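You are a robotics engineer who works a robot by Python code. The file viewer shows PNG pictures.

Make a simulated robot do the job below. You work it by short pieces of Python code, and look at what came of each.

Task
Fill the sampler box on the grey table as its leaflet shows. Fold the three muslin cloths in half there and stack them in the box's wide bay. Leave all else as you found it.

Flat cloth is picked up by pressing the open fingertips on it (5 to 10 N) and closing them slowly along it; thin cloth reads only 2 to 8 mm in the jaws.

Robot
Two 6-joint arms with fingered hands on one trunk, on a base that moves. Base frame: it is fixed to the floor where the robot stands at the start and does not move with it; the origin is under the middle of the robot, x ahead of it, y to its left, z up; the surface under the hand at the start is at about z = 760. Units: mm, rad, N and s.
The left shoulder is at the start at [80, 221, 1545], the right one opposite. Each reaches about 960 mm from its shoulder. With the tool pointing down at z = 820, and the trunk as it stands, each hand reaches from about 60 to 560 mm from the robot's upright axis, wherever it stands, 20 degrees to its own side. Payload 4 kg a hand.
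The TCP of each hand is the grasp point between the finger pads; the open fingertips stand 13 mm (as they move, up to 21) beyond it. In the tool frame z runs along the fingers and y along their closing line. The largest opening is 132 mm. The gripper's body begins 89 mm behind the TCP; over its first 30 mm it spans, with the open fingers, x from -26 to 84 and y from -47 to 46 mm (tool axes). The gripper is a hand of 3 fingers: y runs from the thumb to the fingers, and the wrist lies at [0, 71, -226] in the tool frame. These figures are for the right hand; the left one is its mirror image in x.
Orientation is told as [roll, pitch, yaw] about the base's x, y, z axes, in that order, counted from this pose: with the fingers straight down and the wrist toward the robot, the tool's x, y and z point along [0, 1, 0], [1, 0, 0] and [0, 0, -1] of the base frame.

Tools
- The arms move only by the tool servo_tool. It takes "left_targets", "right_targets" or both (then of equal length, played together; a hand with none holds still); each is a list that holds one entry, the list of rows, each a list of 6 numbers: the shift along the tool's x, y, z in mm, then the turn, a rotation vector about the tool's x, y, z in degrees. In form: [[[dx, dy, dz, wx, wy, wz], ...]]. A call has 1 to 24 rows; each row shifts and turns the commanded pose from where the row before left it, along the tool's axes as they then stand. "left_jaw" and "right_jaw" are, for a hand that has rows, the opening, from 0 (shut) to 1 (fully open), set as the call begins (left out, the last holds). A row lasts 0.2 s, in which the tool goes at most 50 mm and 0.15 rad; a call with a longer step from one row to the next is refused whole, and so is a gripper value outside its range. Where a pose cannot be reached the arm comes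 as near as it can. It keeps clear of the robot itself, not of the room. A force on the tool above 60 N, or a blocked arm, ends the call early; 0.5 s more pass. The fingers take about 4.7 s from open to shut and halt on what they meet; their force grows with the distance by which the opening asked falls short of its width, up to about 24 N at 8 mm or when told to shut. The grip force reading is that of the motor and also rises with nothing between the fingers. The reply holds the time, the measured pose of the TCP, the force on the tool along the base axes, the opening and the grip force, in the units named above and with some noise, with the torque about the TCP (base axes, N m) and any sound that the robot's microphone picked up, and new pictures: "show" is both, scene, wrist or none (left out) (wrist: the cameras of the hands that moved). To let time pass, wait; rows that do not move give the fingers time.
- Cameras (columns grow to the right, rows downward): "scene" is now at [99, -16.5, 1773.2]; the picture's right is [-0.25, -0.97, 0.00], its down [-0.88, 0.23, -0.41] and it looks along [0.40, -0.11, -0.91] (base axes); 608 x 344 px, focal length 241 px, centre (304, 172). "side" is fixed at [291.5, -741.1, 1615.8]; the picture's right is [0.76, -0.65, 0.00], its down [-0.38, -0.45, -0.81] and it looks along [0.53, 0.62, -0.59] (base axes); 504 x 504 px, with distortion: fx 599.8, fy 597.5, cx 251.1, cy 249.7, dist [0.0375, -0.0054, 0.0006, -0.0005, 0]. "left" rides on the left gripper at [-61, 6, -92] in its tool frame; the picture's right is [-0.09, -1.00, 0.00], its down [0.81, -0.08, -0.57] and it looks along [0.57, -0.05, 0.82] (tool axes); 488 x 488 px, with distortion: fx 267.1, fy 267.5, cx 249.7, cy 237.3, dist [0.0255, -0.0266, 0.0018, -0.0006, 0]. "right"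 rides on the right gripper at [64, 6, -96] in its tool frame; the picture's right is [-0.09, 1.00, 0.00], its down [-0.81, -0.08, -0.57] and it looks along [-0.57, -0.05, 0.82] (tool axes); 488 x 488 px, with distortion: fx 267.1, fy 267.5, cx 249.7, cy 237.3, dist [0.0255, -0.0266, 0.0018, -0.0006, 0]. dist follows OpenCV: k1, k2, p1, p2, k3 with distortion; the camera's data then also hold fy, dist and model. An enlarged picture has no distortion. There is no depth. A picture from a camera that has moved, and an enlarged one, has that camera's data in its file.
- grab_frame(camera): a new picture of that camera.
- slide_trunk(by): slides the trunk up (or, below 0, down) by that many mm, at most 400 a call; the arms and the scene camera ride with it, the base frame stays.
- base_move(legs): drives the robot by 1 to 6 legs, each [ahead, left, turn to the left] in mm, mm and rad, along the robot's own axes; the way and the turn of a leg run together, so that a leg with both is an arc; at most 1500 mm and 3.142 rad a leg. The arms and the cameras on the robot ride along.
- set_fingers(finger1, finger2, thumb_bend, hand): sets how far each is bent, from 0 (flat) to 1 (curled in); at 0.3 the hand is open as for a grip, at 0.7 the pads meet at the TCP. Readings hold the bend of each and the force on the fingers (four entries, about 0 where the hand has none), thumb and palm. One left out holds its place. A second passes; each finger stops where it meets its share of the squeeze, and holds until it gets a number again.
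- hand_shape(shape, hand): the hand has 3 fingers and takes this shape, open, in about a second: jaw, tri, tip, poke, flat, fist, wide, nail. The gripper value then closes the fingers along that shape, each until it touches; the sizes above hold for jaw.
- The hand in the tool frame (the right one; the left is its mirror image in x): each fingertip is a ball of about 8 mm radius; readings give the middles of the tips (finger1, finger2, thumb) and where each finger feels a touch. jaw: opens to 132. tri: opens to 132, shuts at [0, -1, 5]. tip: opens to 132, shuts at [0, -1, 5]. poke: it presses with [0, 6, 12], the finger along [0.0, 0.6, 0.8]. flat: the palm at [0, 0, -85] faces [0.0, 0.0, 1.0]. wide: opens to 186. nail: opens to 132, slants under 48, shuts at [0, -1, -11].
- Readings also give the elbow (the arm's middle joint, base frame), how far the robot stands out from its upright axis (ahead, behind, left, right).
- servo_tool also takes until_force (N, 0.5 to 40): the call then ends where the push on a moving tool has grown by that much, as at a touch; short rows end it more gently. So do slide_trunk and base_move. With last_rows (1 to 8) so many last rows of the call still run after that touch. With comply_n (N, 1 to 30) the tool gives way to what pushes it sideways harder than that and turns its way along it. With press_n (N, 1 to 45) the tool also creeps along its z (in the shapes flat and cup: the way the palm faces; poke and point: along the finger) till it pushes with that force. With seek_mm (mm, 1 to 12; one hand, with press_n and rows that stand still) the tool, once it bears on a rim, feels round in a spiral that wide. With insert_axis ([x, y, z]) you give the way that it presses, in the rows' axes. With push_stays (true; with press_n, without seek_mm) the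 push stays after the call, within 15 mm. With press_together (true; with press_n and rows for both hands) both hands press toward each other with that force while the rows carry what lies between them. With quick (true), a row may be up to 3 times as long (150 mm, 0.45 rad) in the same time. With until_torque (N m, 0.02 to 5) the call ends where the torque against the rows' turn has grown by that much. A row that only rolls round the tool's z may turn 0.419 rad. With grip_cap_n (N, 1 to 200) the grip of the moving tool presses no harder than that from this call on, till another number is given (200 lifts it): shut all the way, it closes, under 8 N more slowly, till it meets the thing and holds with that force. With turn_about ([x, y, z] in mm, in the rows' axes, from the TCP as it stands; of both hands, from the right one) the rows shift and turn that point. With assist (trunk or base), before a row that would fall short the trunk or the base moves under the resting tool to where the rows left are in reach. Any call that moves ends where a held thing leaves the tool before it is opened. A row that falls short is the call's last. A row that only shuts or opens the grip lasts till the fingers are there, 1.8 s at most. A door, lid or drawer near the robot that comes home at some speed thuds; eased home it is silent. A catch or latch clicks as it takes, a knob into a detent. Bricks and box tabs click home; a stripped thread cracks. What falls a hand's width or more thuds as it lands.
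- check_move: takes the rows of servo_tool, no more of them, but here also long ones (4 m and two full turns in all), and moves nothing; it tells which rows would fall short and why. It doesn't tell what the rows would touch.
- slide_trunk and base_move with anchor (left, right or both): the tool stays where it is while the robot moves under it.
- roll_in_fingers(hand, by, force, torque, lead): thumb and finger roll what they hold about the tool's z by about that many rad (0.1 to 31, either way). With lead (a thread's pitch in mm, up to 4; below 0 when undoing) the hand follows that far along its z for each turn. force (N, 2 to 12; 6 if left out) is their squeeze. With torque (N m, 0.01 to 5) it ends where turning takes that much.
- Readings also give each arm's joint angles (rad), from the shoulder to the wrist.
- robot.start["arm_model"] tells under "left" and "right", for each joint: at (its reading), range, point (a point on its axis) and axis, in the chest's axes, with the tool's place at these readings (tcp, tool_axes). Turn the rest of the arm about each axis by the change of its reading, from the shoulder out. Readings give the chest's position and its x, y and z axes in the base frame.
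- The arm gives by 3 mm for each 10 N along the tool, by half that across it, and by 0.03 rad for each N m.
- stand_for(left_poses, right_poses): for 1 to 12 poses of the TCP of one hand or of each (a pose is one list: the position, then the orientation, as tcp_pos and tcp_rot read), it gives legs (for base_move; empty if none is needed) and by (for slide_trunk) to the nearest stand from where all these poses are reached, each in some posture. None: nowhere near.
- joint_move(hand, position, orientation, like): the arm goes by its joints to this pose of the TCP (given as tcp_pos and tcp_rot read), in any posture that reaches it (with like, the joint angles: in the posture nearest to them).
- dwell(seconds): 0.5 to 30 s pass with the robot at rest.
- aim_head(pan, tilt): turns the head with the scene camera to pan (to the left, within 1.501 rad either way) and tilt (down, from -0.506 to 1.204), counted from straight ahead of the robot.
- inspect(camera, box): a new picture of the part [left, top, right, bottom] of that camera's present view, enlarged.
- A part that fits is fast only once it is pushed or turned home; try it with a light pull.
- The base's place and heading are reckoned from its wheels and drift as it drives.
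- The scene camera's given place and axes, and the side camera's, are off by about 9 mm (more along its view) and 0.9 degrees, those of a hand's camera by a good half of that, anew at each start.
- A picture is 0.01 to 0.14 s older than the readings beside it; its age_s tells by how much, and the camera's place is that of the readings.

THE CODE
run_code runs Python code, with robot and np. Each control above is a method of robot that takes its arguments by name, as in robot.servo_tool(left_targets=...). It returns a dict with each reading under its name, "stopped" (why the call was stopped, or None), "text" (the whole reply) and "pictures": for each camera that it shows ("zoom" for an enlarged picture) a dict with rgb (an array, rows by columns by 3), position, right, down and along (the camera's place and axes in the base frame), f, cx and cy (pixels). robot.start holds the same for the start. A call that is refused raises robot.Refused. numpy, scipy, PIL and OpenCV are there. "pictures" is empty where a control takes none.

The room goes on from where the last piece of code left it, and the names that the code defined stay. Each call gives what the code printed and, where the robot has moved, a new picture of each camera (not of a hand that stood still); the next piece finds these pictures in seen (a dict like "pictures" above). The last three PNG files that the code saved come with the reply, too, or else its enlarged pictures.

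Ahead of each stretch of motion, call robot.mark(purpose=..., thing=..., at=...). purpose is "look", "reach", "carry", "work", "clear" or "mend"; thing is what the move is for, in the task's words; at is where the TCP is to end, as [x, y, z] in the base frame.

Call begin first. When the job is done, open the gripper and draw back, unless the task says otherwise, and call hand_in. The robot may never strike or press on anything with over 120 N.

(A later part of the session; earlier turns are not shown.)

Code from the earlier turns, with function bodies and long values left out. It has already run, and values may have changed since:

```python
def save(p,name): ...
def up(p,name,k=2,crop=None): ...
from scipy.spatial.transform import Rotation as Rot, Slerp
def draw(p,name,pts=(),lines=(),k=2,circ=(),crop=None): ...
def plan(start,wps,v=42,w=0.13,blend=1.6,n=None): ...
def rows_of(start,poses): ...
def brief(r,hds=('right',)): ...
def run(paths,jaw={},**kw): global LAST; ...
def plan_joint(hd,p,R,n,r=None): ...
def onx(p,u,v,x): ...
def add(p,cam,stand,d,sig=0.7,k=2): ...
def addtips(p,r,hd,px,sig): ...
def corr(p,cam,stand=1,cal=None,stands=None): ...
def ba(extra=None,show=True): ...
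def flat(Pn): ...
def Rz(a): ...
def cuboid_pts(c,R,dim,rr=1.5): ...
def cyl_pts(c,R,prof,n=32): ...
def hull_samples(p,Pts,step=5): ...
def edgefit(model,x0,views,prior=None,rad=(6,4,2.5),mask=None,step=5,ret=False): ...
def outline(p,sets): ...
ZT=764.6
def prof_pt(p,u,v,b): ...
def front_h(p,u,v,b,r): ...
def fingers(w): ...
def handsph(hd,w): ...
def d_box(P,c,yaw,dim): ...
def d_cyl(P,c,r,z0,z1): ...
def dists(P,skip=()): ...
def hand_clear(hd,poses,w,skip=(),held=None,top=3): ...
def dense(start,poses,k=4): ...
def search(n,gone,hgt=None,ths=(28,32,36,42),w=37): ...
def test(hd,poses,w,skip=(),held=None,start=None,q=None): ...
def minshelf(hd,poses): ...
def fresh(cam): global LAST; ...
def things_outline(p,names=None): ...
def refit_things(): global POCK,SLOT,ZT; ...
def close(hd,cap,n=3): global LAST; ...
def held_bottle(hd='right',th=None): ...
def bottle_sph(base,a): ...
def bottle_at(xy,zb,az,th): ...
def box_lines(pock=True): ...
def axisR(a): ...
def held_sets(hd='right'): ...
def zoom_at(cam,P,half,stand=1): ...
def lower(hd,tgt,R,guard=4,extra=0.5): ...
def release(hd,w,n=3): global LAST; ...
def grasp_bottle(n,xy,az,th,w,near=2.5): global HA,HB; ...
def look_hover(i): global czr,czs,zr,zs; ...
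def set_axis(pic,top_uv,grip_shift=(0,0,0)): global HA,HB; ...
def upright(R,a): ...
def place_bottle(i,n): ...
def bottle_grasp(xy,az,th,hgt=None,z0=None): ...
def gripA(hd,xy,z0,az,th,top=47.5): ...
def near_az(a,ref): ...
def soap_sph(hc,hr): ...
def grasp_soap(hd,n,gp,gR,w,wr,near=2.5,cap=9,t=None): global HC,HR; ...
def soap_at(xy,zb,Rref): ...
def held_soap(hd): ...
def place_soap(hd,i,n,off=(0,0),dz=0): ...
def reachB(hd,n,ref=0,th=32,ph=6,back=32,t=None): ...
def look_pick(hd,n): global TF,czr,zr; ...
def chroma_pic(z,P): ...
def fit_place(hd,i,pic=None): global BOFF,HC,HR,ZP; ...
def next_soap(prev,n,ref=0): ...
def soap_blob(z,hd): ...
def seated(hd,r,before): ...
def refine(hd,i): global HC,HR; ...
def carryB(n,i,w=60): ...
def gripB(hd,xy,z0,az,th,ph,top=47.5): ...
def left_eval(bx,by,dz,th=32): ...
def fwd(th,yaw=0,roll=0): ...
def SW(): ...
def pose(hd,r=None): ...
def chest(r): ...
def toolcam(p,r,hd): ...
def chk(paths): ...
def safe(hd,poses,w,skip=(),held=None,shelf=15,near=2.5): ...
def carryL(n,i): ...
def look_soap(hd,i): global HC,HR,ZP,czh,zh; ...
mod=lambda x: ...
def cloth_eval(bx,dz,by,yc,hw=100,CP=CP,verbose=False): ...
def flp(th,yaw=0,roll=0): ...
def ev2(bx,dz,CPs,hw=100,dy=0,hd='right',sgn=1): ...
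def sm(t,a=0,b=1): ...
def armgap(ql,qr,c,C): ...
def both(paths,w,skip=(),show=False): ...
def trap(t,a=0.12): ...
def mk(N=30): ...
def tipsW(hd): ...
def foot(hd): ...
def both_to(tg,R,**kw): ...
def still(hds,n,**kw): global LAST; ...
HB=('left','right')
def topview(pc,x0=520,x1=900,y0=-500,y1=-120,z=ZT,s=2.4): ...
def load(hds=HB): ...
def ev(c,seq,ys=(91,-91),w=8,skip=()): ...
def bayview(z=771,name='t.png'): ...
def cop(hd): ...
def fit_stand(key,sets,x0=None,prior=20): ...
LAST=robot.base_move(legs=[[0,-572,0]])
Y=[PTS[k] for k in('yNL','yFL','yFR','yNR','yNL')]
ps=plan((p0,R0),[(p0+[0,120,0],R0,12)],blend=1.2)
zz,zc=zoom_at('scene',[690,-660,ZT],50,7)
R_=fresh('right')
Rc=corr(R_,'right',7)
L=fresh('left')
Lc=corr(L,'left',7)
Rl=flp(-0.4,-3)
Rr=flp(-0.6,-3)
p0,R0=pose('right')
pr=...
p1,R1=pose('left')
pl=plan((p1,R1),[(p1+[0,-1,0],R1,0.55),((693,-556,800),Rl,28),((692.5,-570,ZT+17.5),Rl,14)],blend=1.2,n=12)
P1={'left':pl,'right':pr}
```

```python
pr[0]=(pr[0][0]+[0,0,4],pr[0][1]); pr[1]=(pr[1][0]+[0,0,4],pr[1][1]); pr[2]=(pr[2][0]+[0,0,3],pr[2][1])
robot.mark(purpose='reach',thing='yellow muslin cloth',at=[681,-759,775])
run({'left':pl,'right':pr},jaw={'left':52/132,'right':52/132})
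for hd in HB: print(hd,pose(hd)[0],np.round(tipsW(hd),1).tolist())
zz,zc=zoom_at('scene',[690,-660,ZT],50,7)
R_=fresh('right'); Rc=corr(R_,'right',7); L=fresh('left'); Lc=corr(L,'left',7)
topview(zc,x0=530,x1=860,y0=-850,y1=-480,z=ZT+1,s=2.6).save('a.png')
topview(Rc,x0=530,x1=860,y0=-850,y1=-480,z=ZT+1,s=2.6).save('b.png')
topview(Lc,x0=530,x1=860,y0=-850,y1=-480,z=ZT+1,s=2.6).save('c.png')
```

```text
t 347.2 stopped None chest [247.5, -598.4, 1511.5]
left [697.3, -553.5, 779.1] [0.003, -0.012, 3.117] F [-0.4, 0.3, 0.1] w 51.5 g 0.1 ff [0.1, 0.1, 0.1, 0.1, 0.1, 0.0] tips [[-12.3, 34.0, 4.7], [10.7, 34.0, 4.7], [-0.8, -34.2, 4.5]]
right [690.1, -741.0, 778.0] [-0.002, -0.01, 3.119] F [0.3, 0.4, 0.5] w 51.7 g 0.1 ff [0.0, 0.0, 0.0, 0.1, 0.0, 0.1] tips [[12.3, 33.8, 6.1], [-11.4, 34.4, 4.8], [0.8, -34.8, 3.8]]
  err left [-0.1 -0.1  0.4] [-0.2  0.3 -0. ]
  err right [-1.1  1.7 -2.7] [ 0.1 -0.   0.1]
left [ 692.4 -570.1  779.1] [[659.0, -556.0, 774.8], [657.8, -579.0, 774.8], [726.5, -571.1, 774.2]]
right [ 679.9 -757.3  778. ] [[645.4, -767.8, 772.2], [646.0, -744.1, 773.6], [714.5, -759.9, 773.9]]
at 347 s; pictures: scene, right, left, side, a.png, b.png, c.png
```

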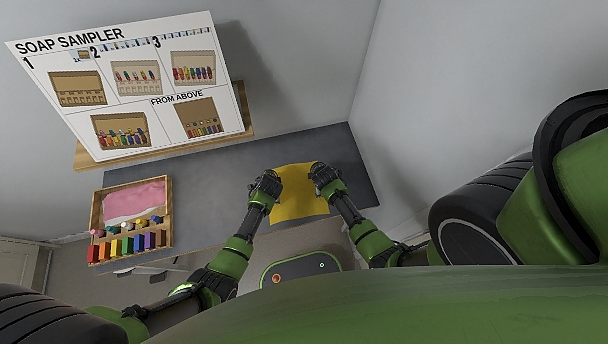

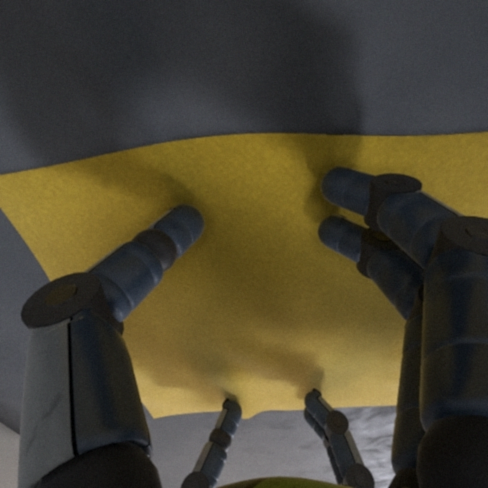

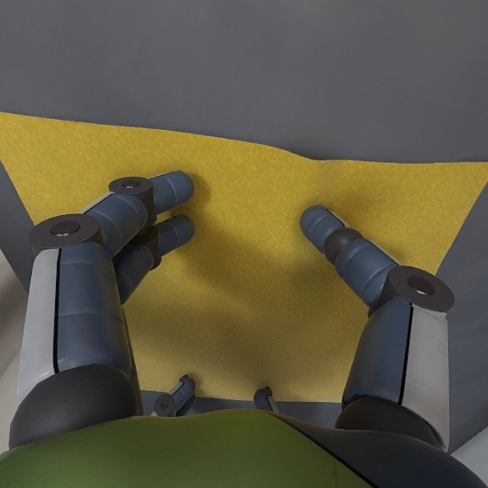

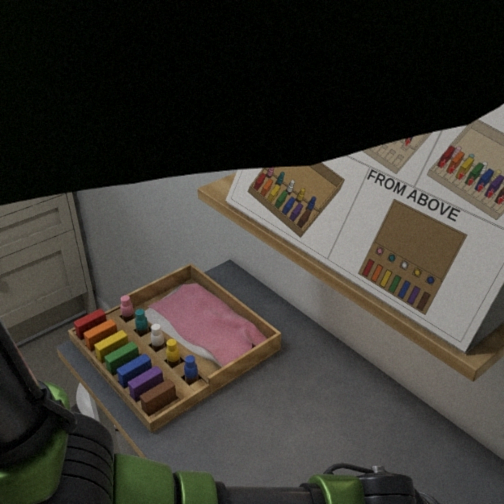

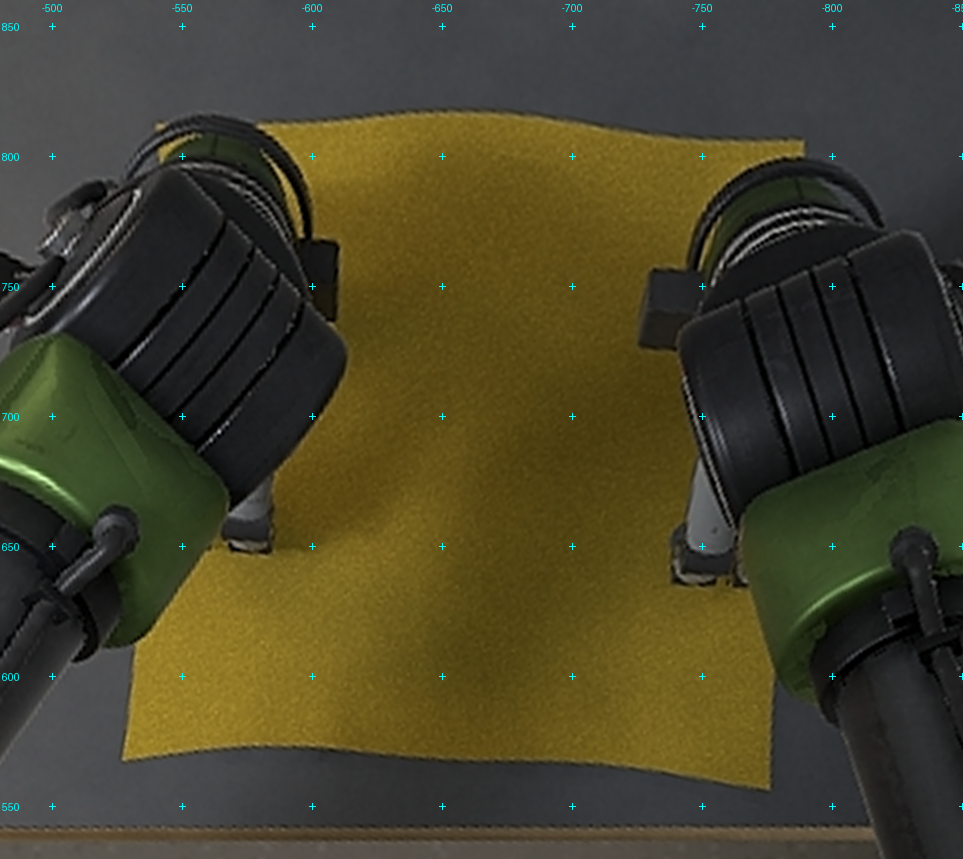

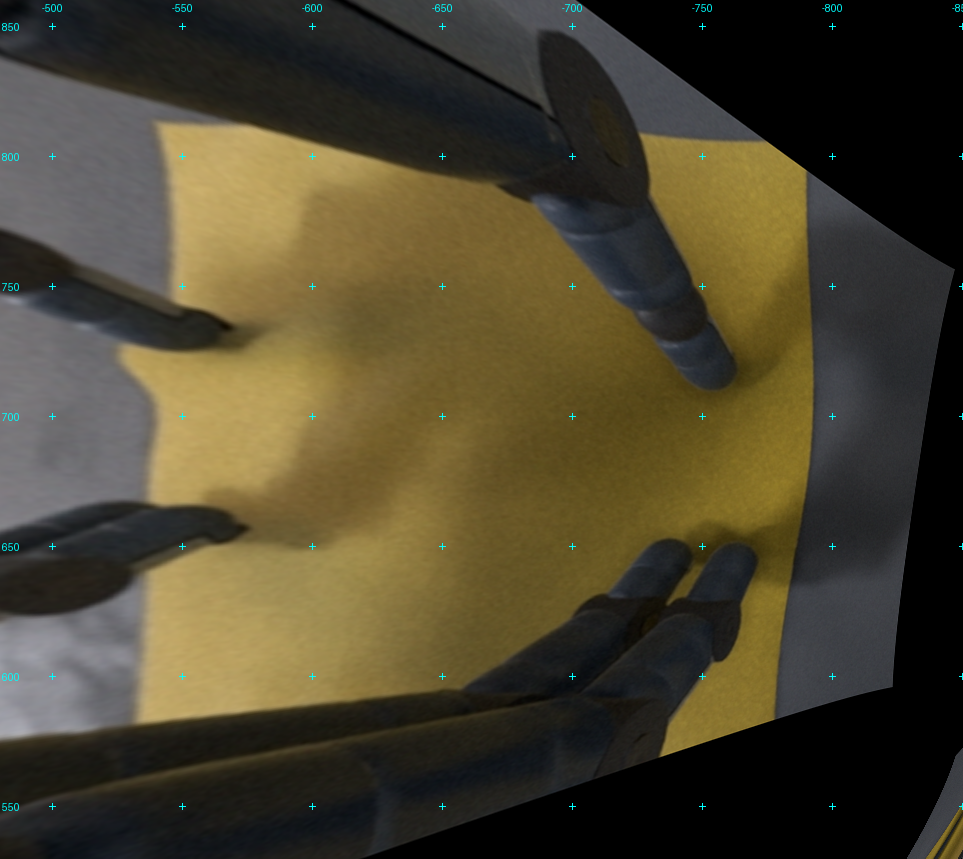

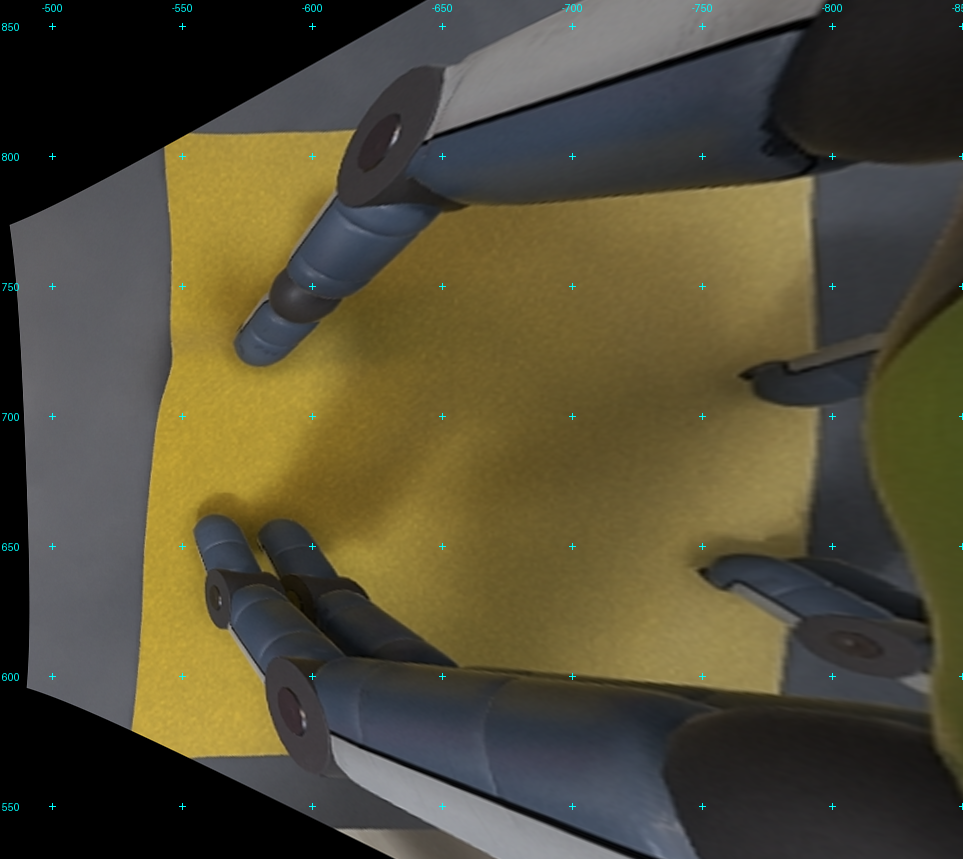

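```python
T0={hd:(np.array(LAST[hd+'_ft_force']),np.array(LAST[hd+'_wrist_torque'])) for hd in HB}
robot.mark(purpose='work',thing='yellow muslin cloth',at=[681,-759,775])
still(HB,6,press_n=8); load()
for hd in HB: print(hd,pose(hd)[0],np.round(tipsW(hd),1).tolist())
```

```text
t 349.0 stopped None chest [244.9, -598.0, 1511.6]
left [697.6, -553.7, 774.9] [0.005, -0.005, 3.117] F [-1.9, 2.3, 9.0] w 51.1 g 0.1 ff [0.0, 0.0, 0.1, 0.0, 0.0, 0.0] tips [[-12.3, 34.0, 4.7], [10.7, 34.0, 4.7], [-0.4, -34.1, 4.4]]
right [690.5, -741.1, 774.6] [0.0, -0.007, 3.117] F [-1.5, -1.4, 8.6] w 51.7 g 0.0 ff [0.0, 0.0, 0.0, 0.0, 0.0, 0.0] tips [[11.5, 35.5, 5.3], [-11.4, 34.4, 4.8], [0.8, -34.8, 3.8]]
  left F [-1.5  2.   8.9] centre of push x,y [19.   3.8] None
  right F [-1.8 -1.8  8.1] centre of push x,y [-3.3  7.8] None
left [ 692.7 -570.3  774.9] [[659.3, -556.2, 770.3], [658.1, -579.2, 770.4], [726.7, -571.7, 770.3]]
right [ 680.3 -757.4  774.6] [[644.2, -767.0, 769.5], [646.5, -744.2, 770.0], [714.9, -760.0, 770.6]]
at 349 s; pictures: scene, right, left, side
```

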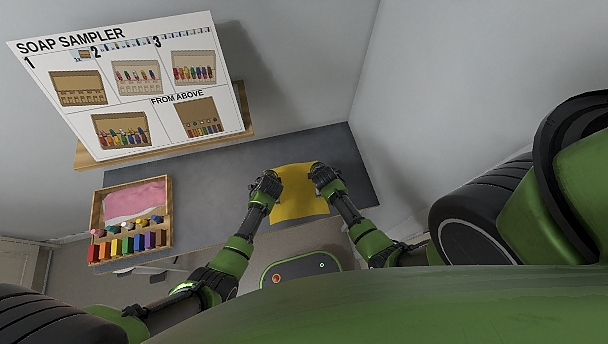

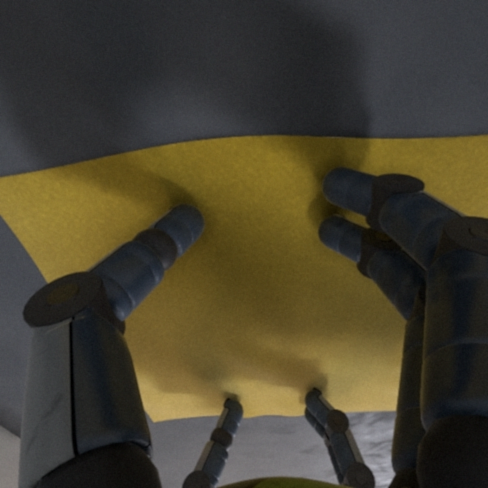

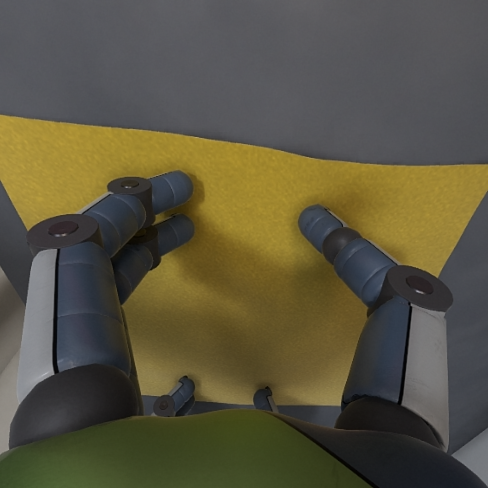

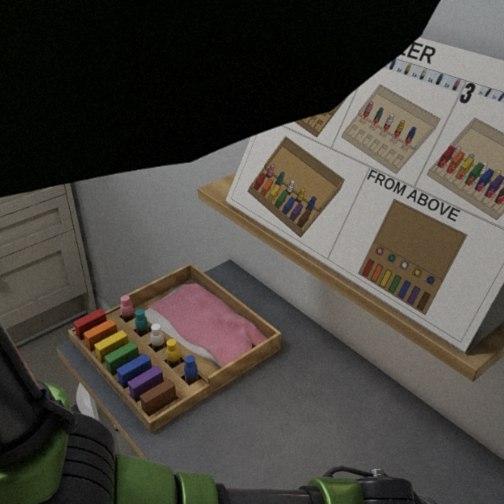

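```python
still(HB,7,press_n=8,left_jaw=26/132,right_jaw=26/132,grip_cap_n=7); load()
for hd in HB: print(hd,pose(hd)[0])
up(fresh('left'),'a.png',k=3,crop=(90,90,410,330)); up(fresh('right'),'b.png',k=3,crop=(90,90,410,330))
```

```text
t 351.4 stopped None chest [245.3, -598.3, 1511.6]
left [697.2, -554.5, 774.0] [0.005, -0.012, 3.119] F [-2.5, -0.7, 8.3] w 23.6 g 0.4 ff [0.0, 0.0, 0.0, 0.0, 0.0, 0.1] tips [[-12.4, 18.8, 4.5], [12.2, 16.9, 3.9], [0.5, -18.0, 2.7]]
right [691.2, -740.7, 773.8] [-0.002, -0.009, 3.117] F [-0.7, -0.4, 7.5] w 23.0 g 1.1 ff [0.0, 0.0, 0.0, 0.1, 0.0, 0.0] tips [[11.9, 19.8, 3.4], [-11.5, 15.7, 5.0], [-0.5, -17.3, 2.8]]
  left F [-2.1 -1.   8.2] centre of push x,y [-7.6 18.7] None
  right F [-1.  -0.8  7. ] centre of push x,y [-2.4 12.9] None
left [ 692.2 -571.1  774. ]
right [ 681.  -757.   773.8]
at 351 s; pictures: scene, right, left, side, a.png, b.png
```

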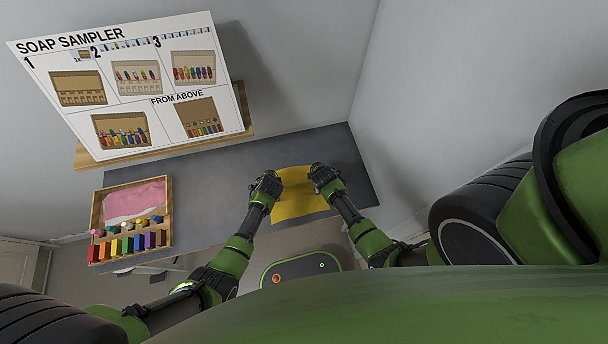

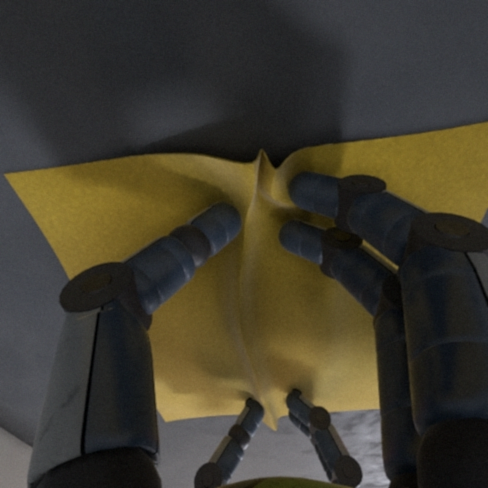

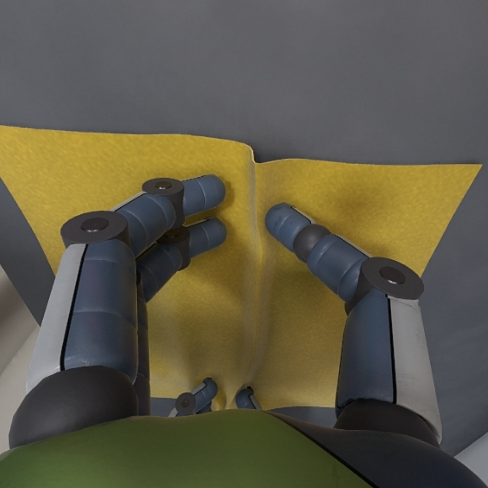

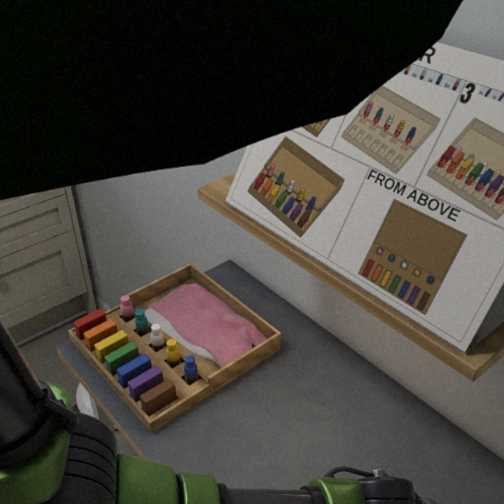

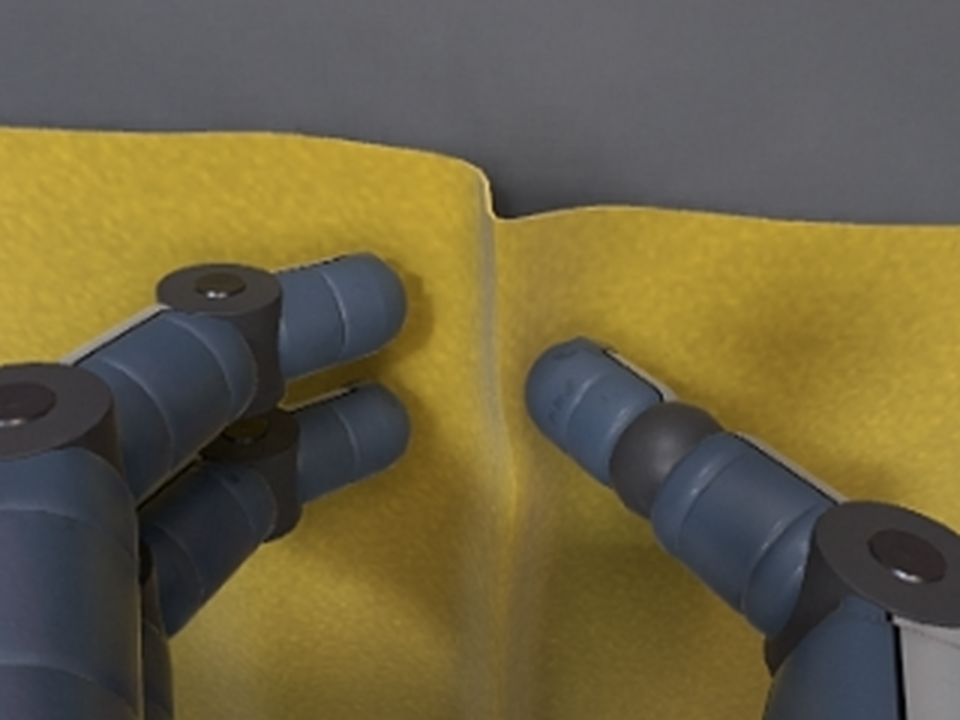

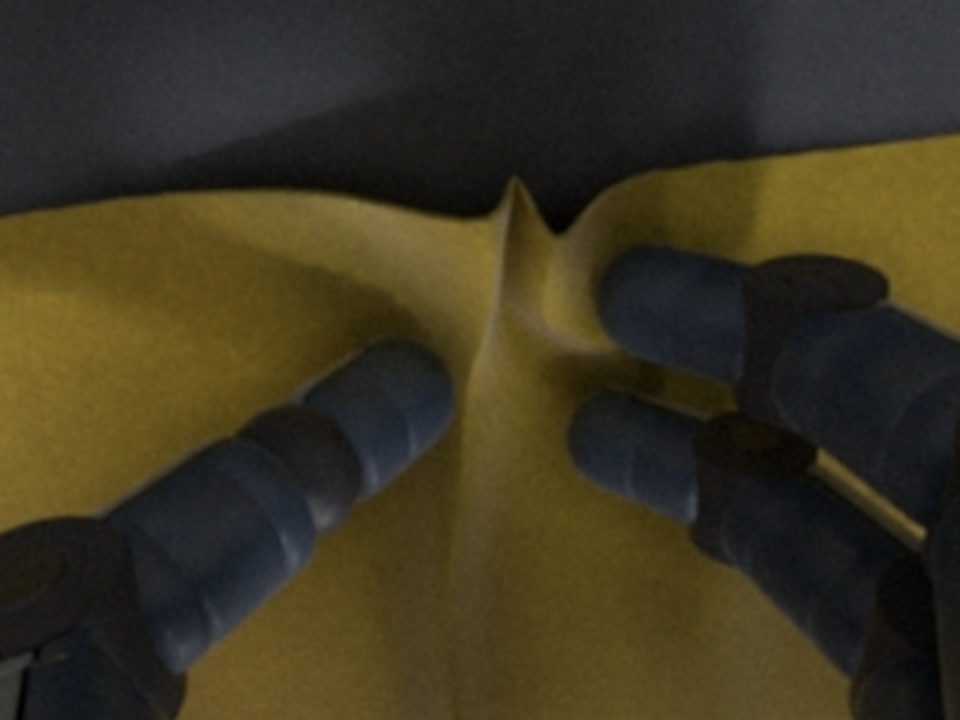

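```python
still(HB,7,press_n=6.5,left_jaw=0,right_jaw=0,grip_cap_n=13); load()
for hd in HB: print(hd,pose(hd)[0])
up(fresh('left'),'a.png',k=3,crop=(90,90,410,330)); up(fresh('right'),'b.png',k=3,crop=(90,90,410,330))
```

```text
t 353.6 stopped None chest [245.2, -598.0, 1511.6]
left [697.8, -553.9, 772.8] [0.004, -0.01, 3.117] F [-1.7, 1.0, 7.7] w 7.8 g 13.2 ff [0.0, 0.1, 0.0, 0.0, 0.0, 0.0] tips [[-11.7, 9.5, 3.1], [12.3, 6.9, 2.7], [0.2, -6.6, 1.0]]
right [690.1, -741.0, 773.0] [0.0, -0.01, 3.117] F [-2.3, 0.1, 8.3] w 7.0 g 12.4 ff [0.1, 0.0, 0.0, 0.0, 0.0, 0.0] tips [[12.0, 10.1, 3.9], [-12.0, 6.8, 2.8], [0.7, -4.5, 0.6]]
  left F [-1.3  0.7  7.6] centre of push x,y [18.  15.9] None
  right F [-2.6 -0.3  7.8] centre of push x,y [-11.1  -3.3] None
left [ 692.9 -570.5  772.8]
right [ 679.9 -757.3  773. ]
at 354 s; pictures: scene, right, left, side, a.png, b.png
```

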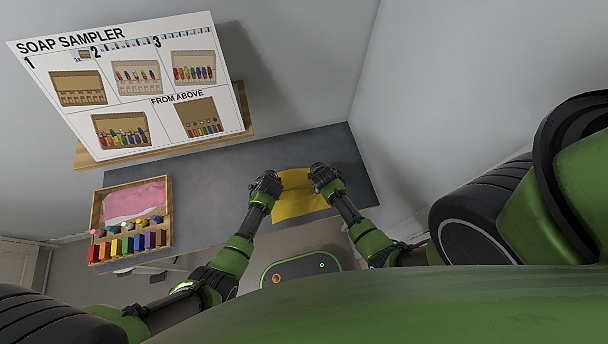

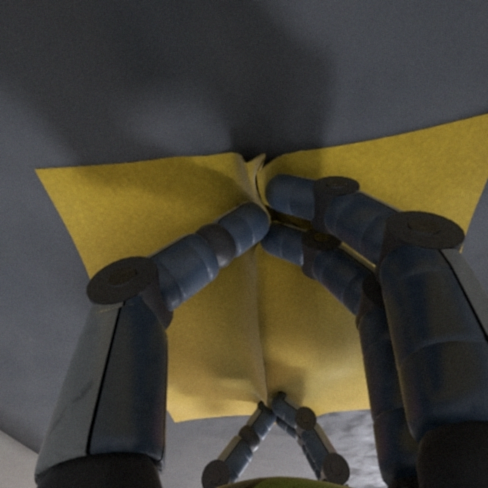

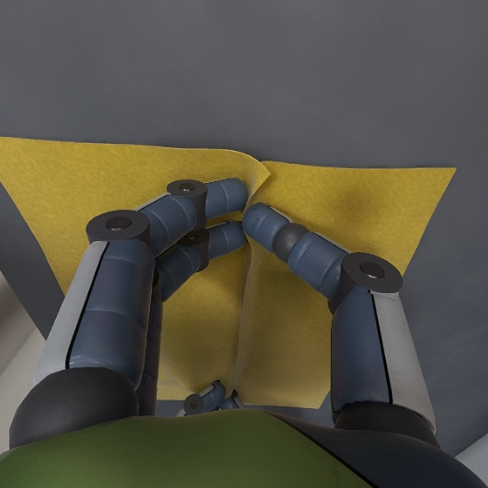

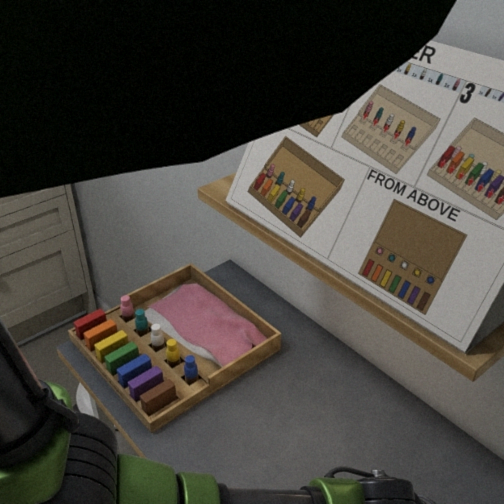

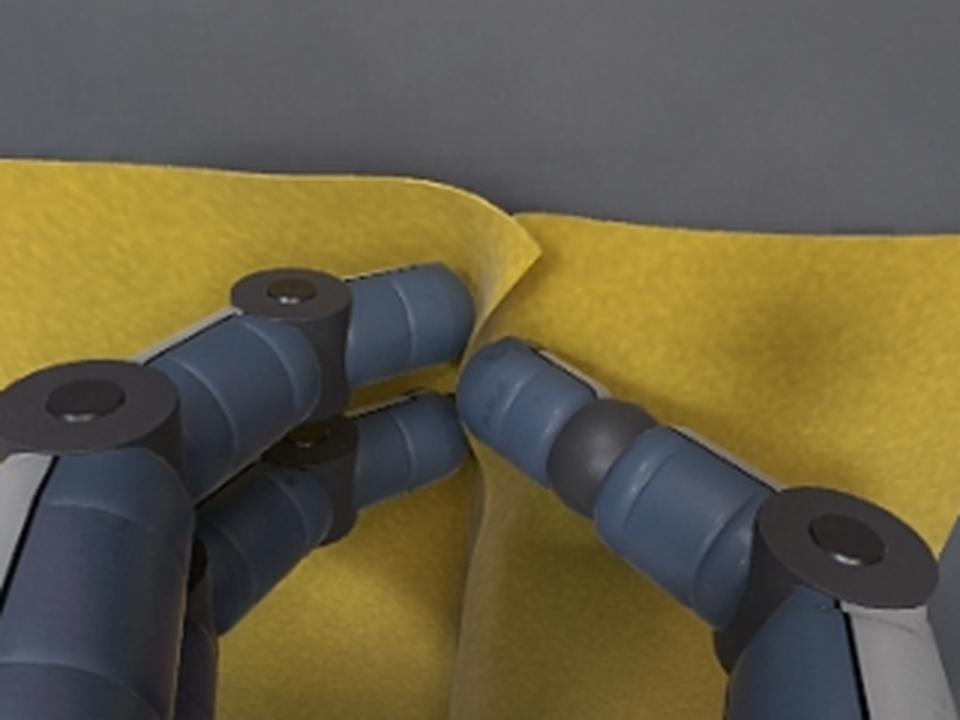

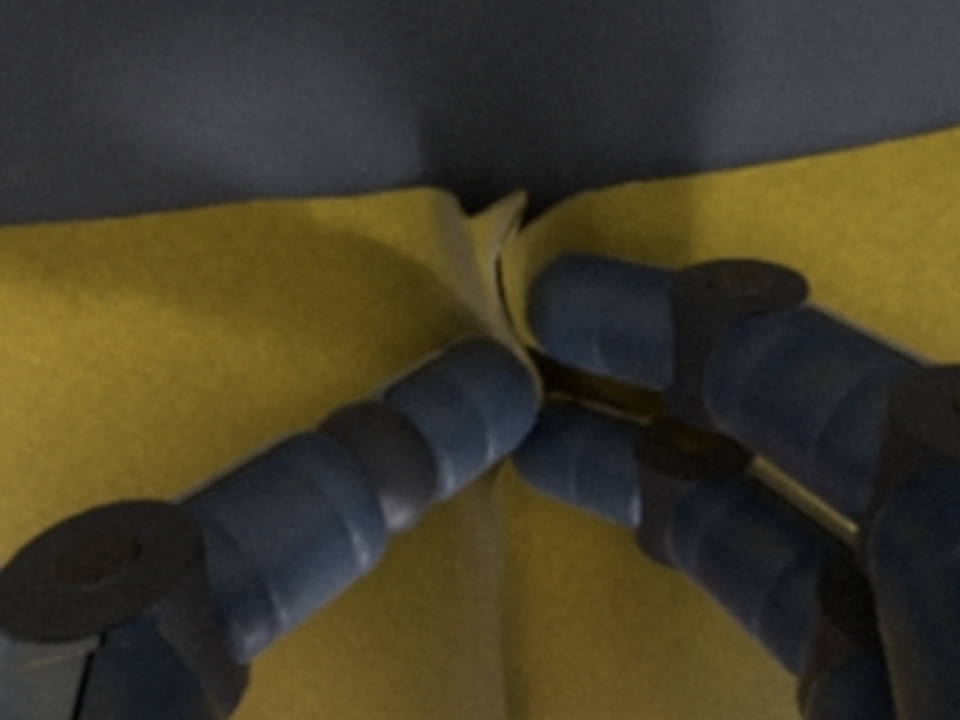

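```python
robot.mark(purpose='carry',thing='yellow muslin cloth',at=[686,-664,ZT+140])
P1={}
for hd,s in(('left',-1),('right',1)):
    p,R=pose(hd); P1[hd]=plan((p,R),[(p+[0,s*1.0,22],R,6)],blend=1.2,n=5)
run(P1)
up(fresh('left'),'a.png',k=3,crop=(90,90,410,330)); up(fresh('right'),'b.png',k=3,crop=(90,90,410,330))
```

```text
t 355.1 stopped None chest [247.6, -598.3, 1511.5]
left [697.9, -554.7, 791.3] [0.005, -0.012, 3.117] F [-0.9, -0.3, -0.4] w 6.8 g 13.3 ff [0.0, 0.0, 0.0, 0.1, 0.0, 0.0] tips [[-11.3, 7.9, 2.2], [12.3, 6.9, 2.7], [0.1, -5.7, 1.8]]
right [690.0, -740.5, 792.3] [-0.002, -0.01, 3.117] F [0.4, 0.7, -0.7] w 6.5 g 13.4 ff [0.0, 0.0, 0.0, 0.0, 0.1, 0.1] tips [[11.3, 7.2, 2.8], [-12.0, 6.5, 3.6], [0.7, -4.5, 0.6]]
  err left [ 0.1  0.2 -3.5] [-0.1  0.1  0. ]
  err right [-0.1 -0.5 -2.7] [ 0.1 -0.  -0. ]
at 355 s; pictures: scene, right, left, side, a.png, b.png
```

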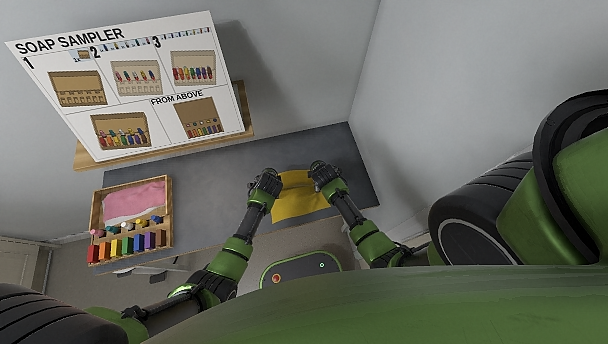

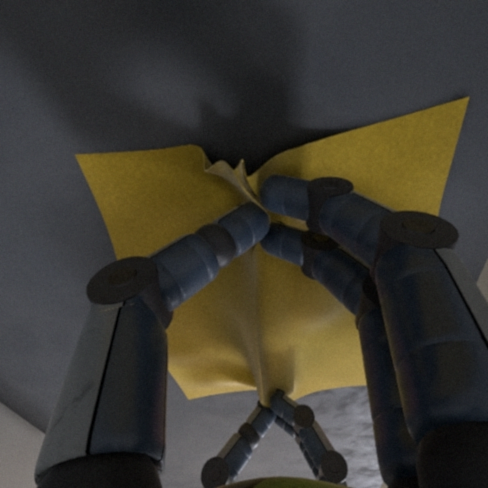

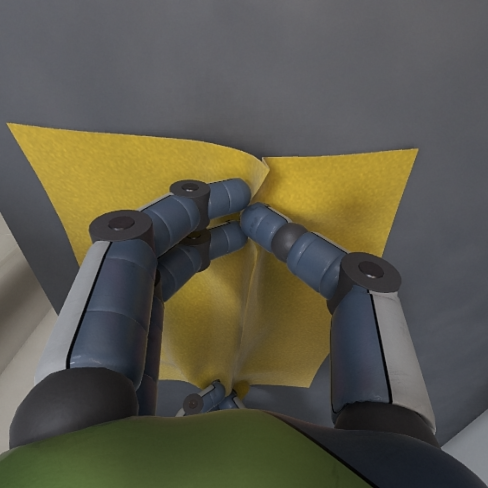

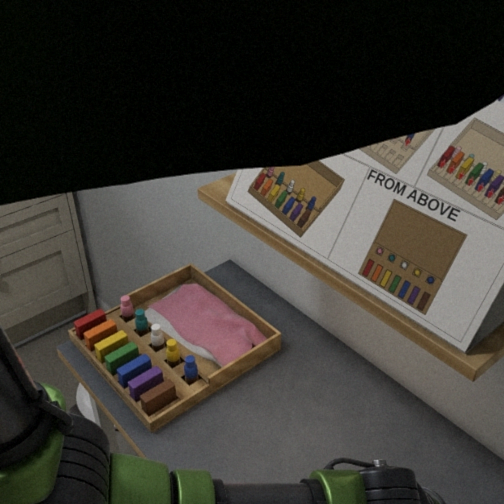

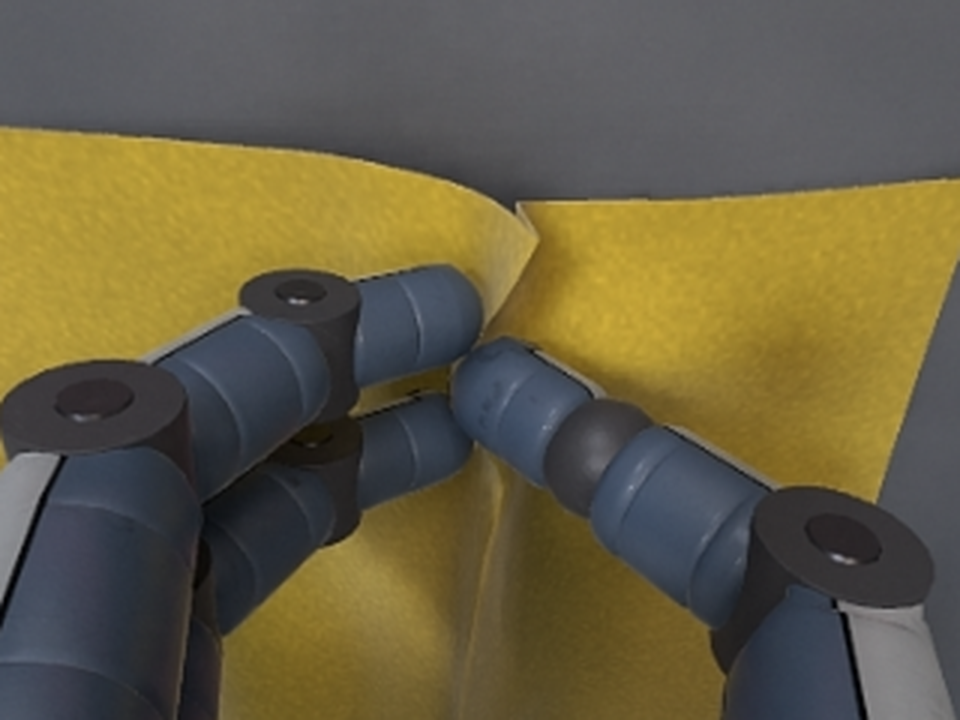

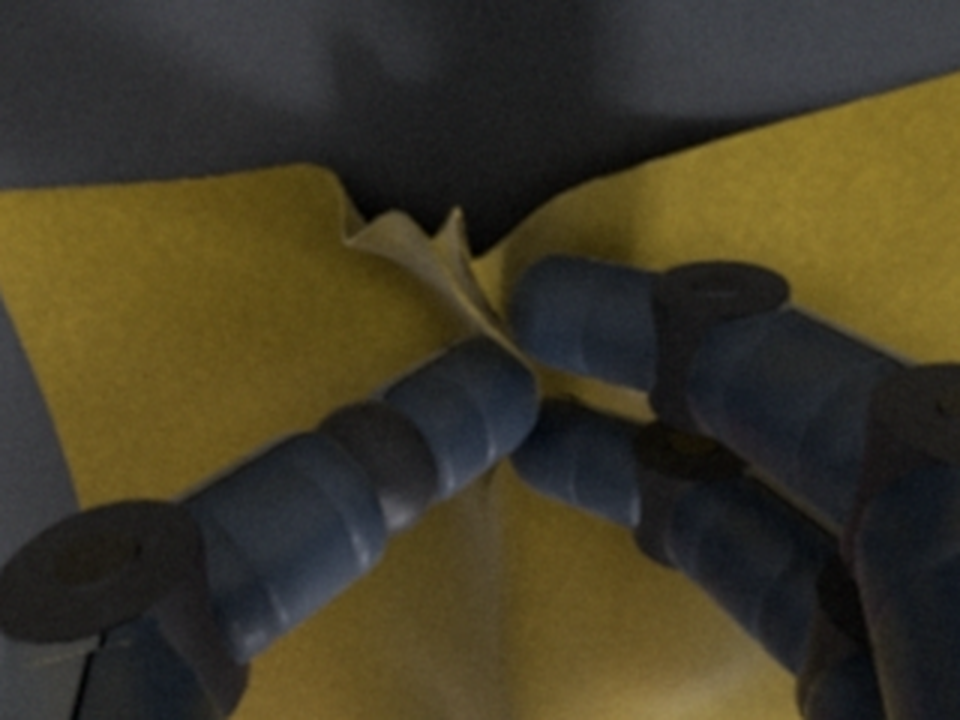

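```python
pL,RL=pose('left'); pR,RR=pose('right'); D=np.linalg.norm((pL-pR)[:2]); yc=(pL[1]+pR[1])/2; print(D,yc)
P1={'left':plan((pL,RL),[((686.5,yc+D/2-0.5,ZT+140),flp(0,0),11)],blend=1.4,n=12),
    'right':plan((pR,RR),[((686.5,yc-D/2+0.5,ZT+140),flp(0,0),11)],blend=1.4,n=12)}
if both(P1,7,skip=('table',)):
    run(P1)
    zz,zc=zoom_at('scene',[686,yc,ZT+80],45,7); save(zz,'a.png')
    L=fresh('left'); R_=fresh('right'); up(L,'b.png'); up(R_,'c.png')
```

```text
185.96787356960343 -664.0373926553132
Traceback (most recent call last):
  File "code156", line 3, in <module>
    P1={'left':plan((pL,RL),[((686.5,yc+D/2-0.5,ZT+140),flp(0,0),11)],blend=1.4,n=12),
                                                        ~~~^^^^^
  File "code81", line 3, in flp
    def flp(th,yaw=0,roll=0): return fwd(th,yaw,roll)@FL
                                     ~~~^^^^^^^^^^^^^
  File "code62", line 5, in fwd
    def fwd(th,yaw=0,roll=0): return Rz(D(yaw))@Rot.from_rotvec([D(roll),0,0]).as_matrix()@Rot.from_rotvec([0,-D(th),0]).as_matrix()@RB
                                        ~^^^^^
TypeError: 'numpy.float64' object is not callable
at 355 s; pictures: none, as the robot has not moved
```

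```python
D=np.radians
pL,RL=pose('left'); pR,RR=pose('right'); SP=np.linalg.norm((pL-pR)[:2]); yc=(pL[1]+pR[1])/2; print(SP,yc,flp(0,0).round(2).tolist(),RL.round(2).tolist())
P1={'left':plan((pL,RL),[((686.5,yc+SP/2-0.5,ZT+140),flp(0,0),11)],blend=1.4,n=12),
    'right':plan((pR,RR),[((686.5,yc-SP/2+0.5,ZT+140),flp(0,0),11)],blend=1.4,n=12)}
ok=both(P1,7,skip=('table',))
print(Rot.from_matrix(flp(0,0)@RL.T).magnitude(), np.degrees(Rot.from_matrix(flp(-0.4,-3)@RL.T).magnitude()))
```

```text
185.96787356960343 -664.0373926553132 [[0.0, -1.0, 0.0], [-1.0, 0.0, 0.0], [0.0, 0.0, -1.0]] [[-0.05, -1.0, -0.01], [-1.0, 0.05, -0.0], [0.0, 0.01, -1.0]]
rows 12 ikerr 0.0 margin 0.12 dq 0.04 armgap 69 {'shelf': 65, 'leaf': 85, 'wall': 238, 'wallR': 93}
   left step 10.5 0.3 [('wall', 221.5), ('box R', 349.0), ('box low', 352.4)]
   right step 10.4 0.3 [('wall', 228.4), ('box R', 573.3), ('box low', 574.7)]
   check_move True
0.05450139910384495 0.4071180205582671
at 355 s; pictures: scene, side
```

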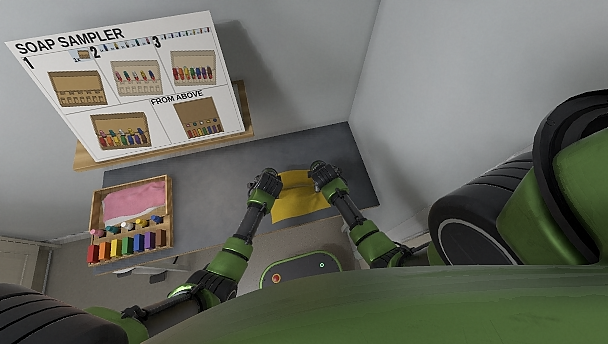

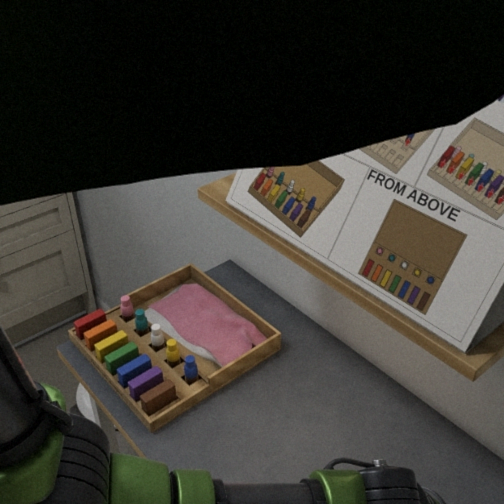

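```python
run(P1)
zz,zc=zoom_at('scene',[686,yc,ZT+80],45,7); save(zz,'a.png')
L=fresh('left'); R_=fresh('right'); up(L,'b.png'); up(R_,'c.png')
```

```text
t 358.0 stopped None chest [247.2, -598.3, 1511.5]
left [690.4, -555.7, 901.3] [-0.009, -0.002, -3.117] F [-0.6, -0.4, -0.1] w 6.5 g 12.7 ff [0.0, 0.0, 0.1, 0.1, 0.0, 0.0] tips [[-11.3, 7.9, 2.2], [12.5, 7.0, 4.2], [0.1, -5.7, 1.8]]
right [696.5, -739.4, 901.4] [-0.002, -0.005, -3.117] F [0.3, 0.3, -0.5] w 6.1 g 13.0 ff [0.1, 0.0, 0.1, 0.1, 0.0, 0.0] tips [[11.3, 7.2, 2.8], [-12.0, 6.5, 3.6], [0.7, -4.5, 0.6]]
  err left [-1.1 -0.5  0.1] [ 0.5  0.1 -0.2]
  err right [-0.2  0.6  0.2] [ 0.1  0.3 -0.2]
at 358 s; pictures: scene, right, left, side, a.png, b.png, c.png
```

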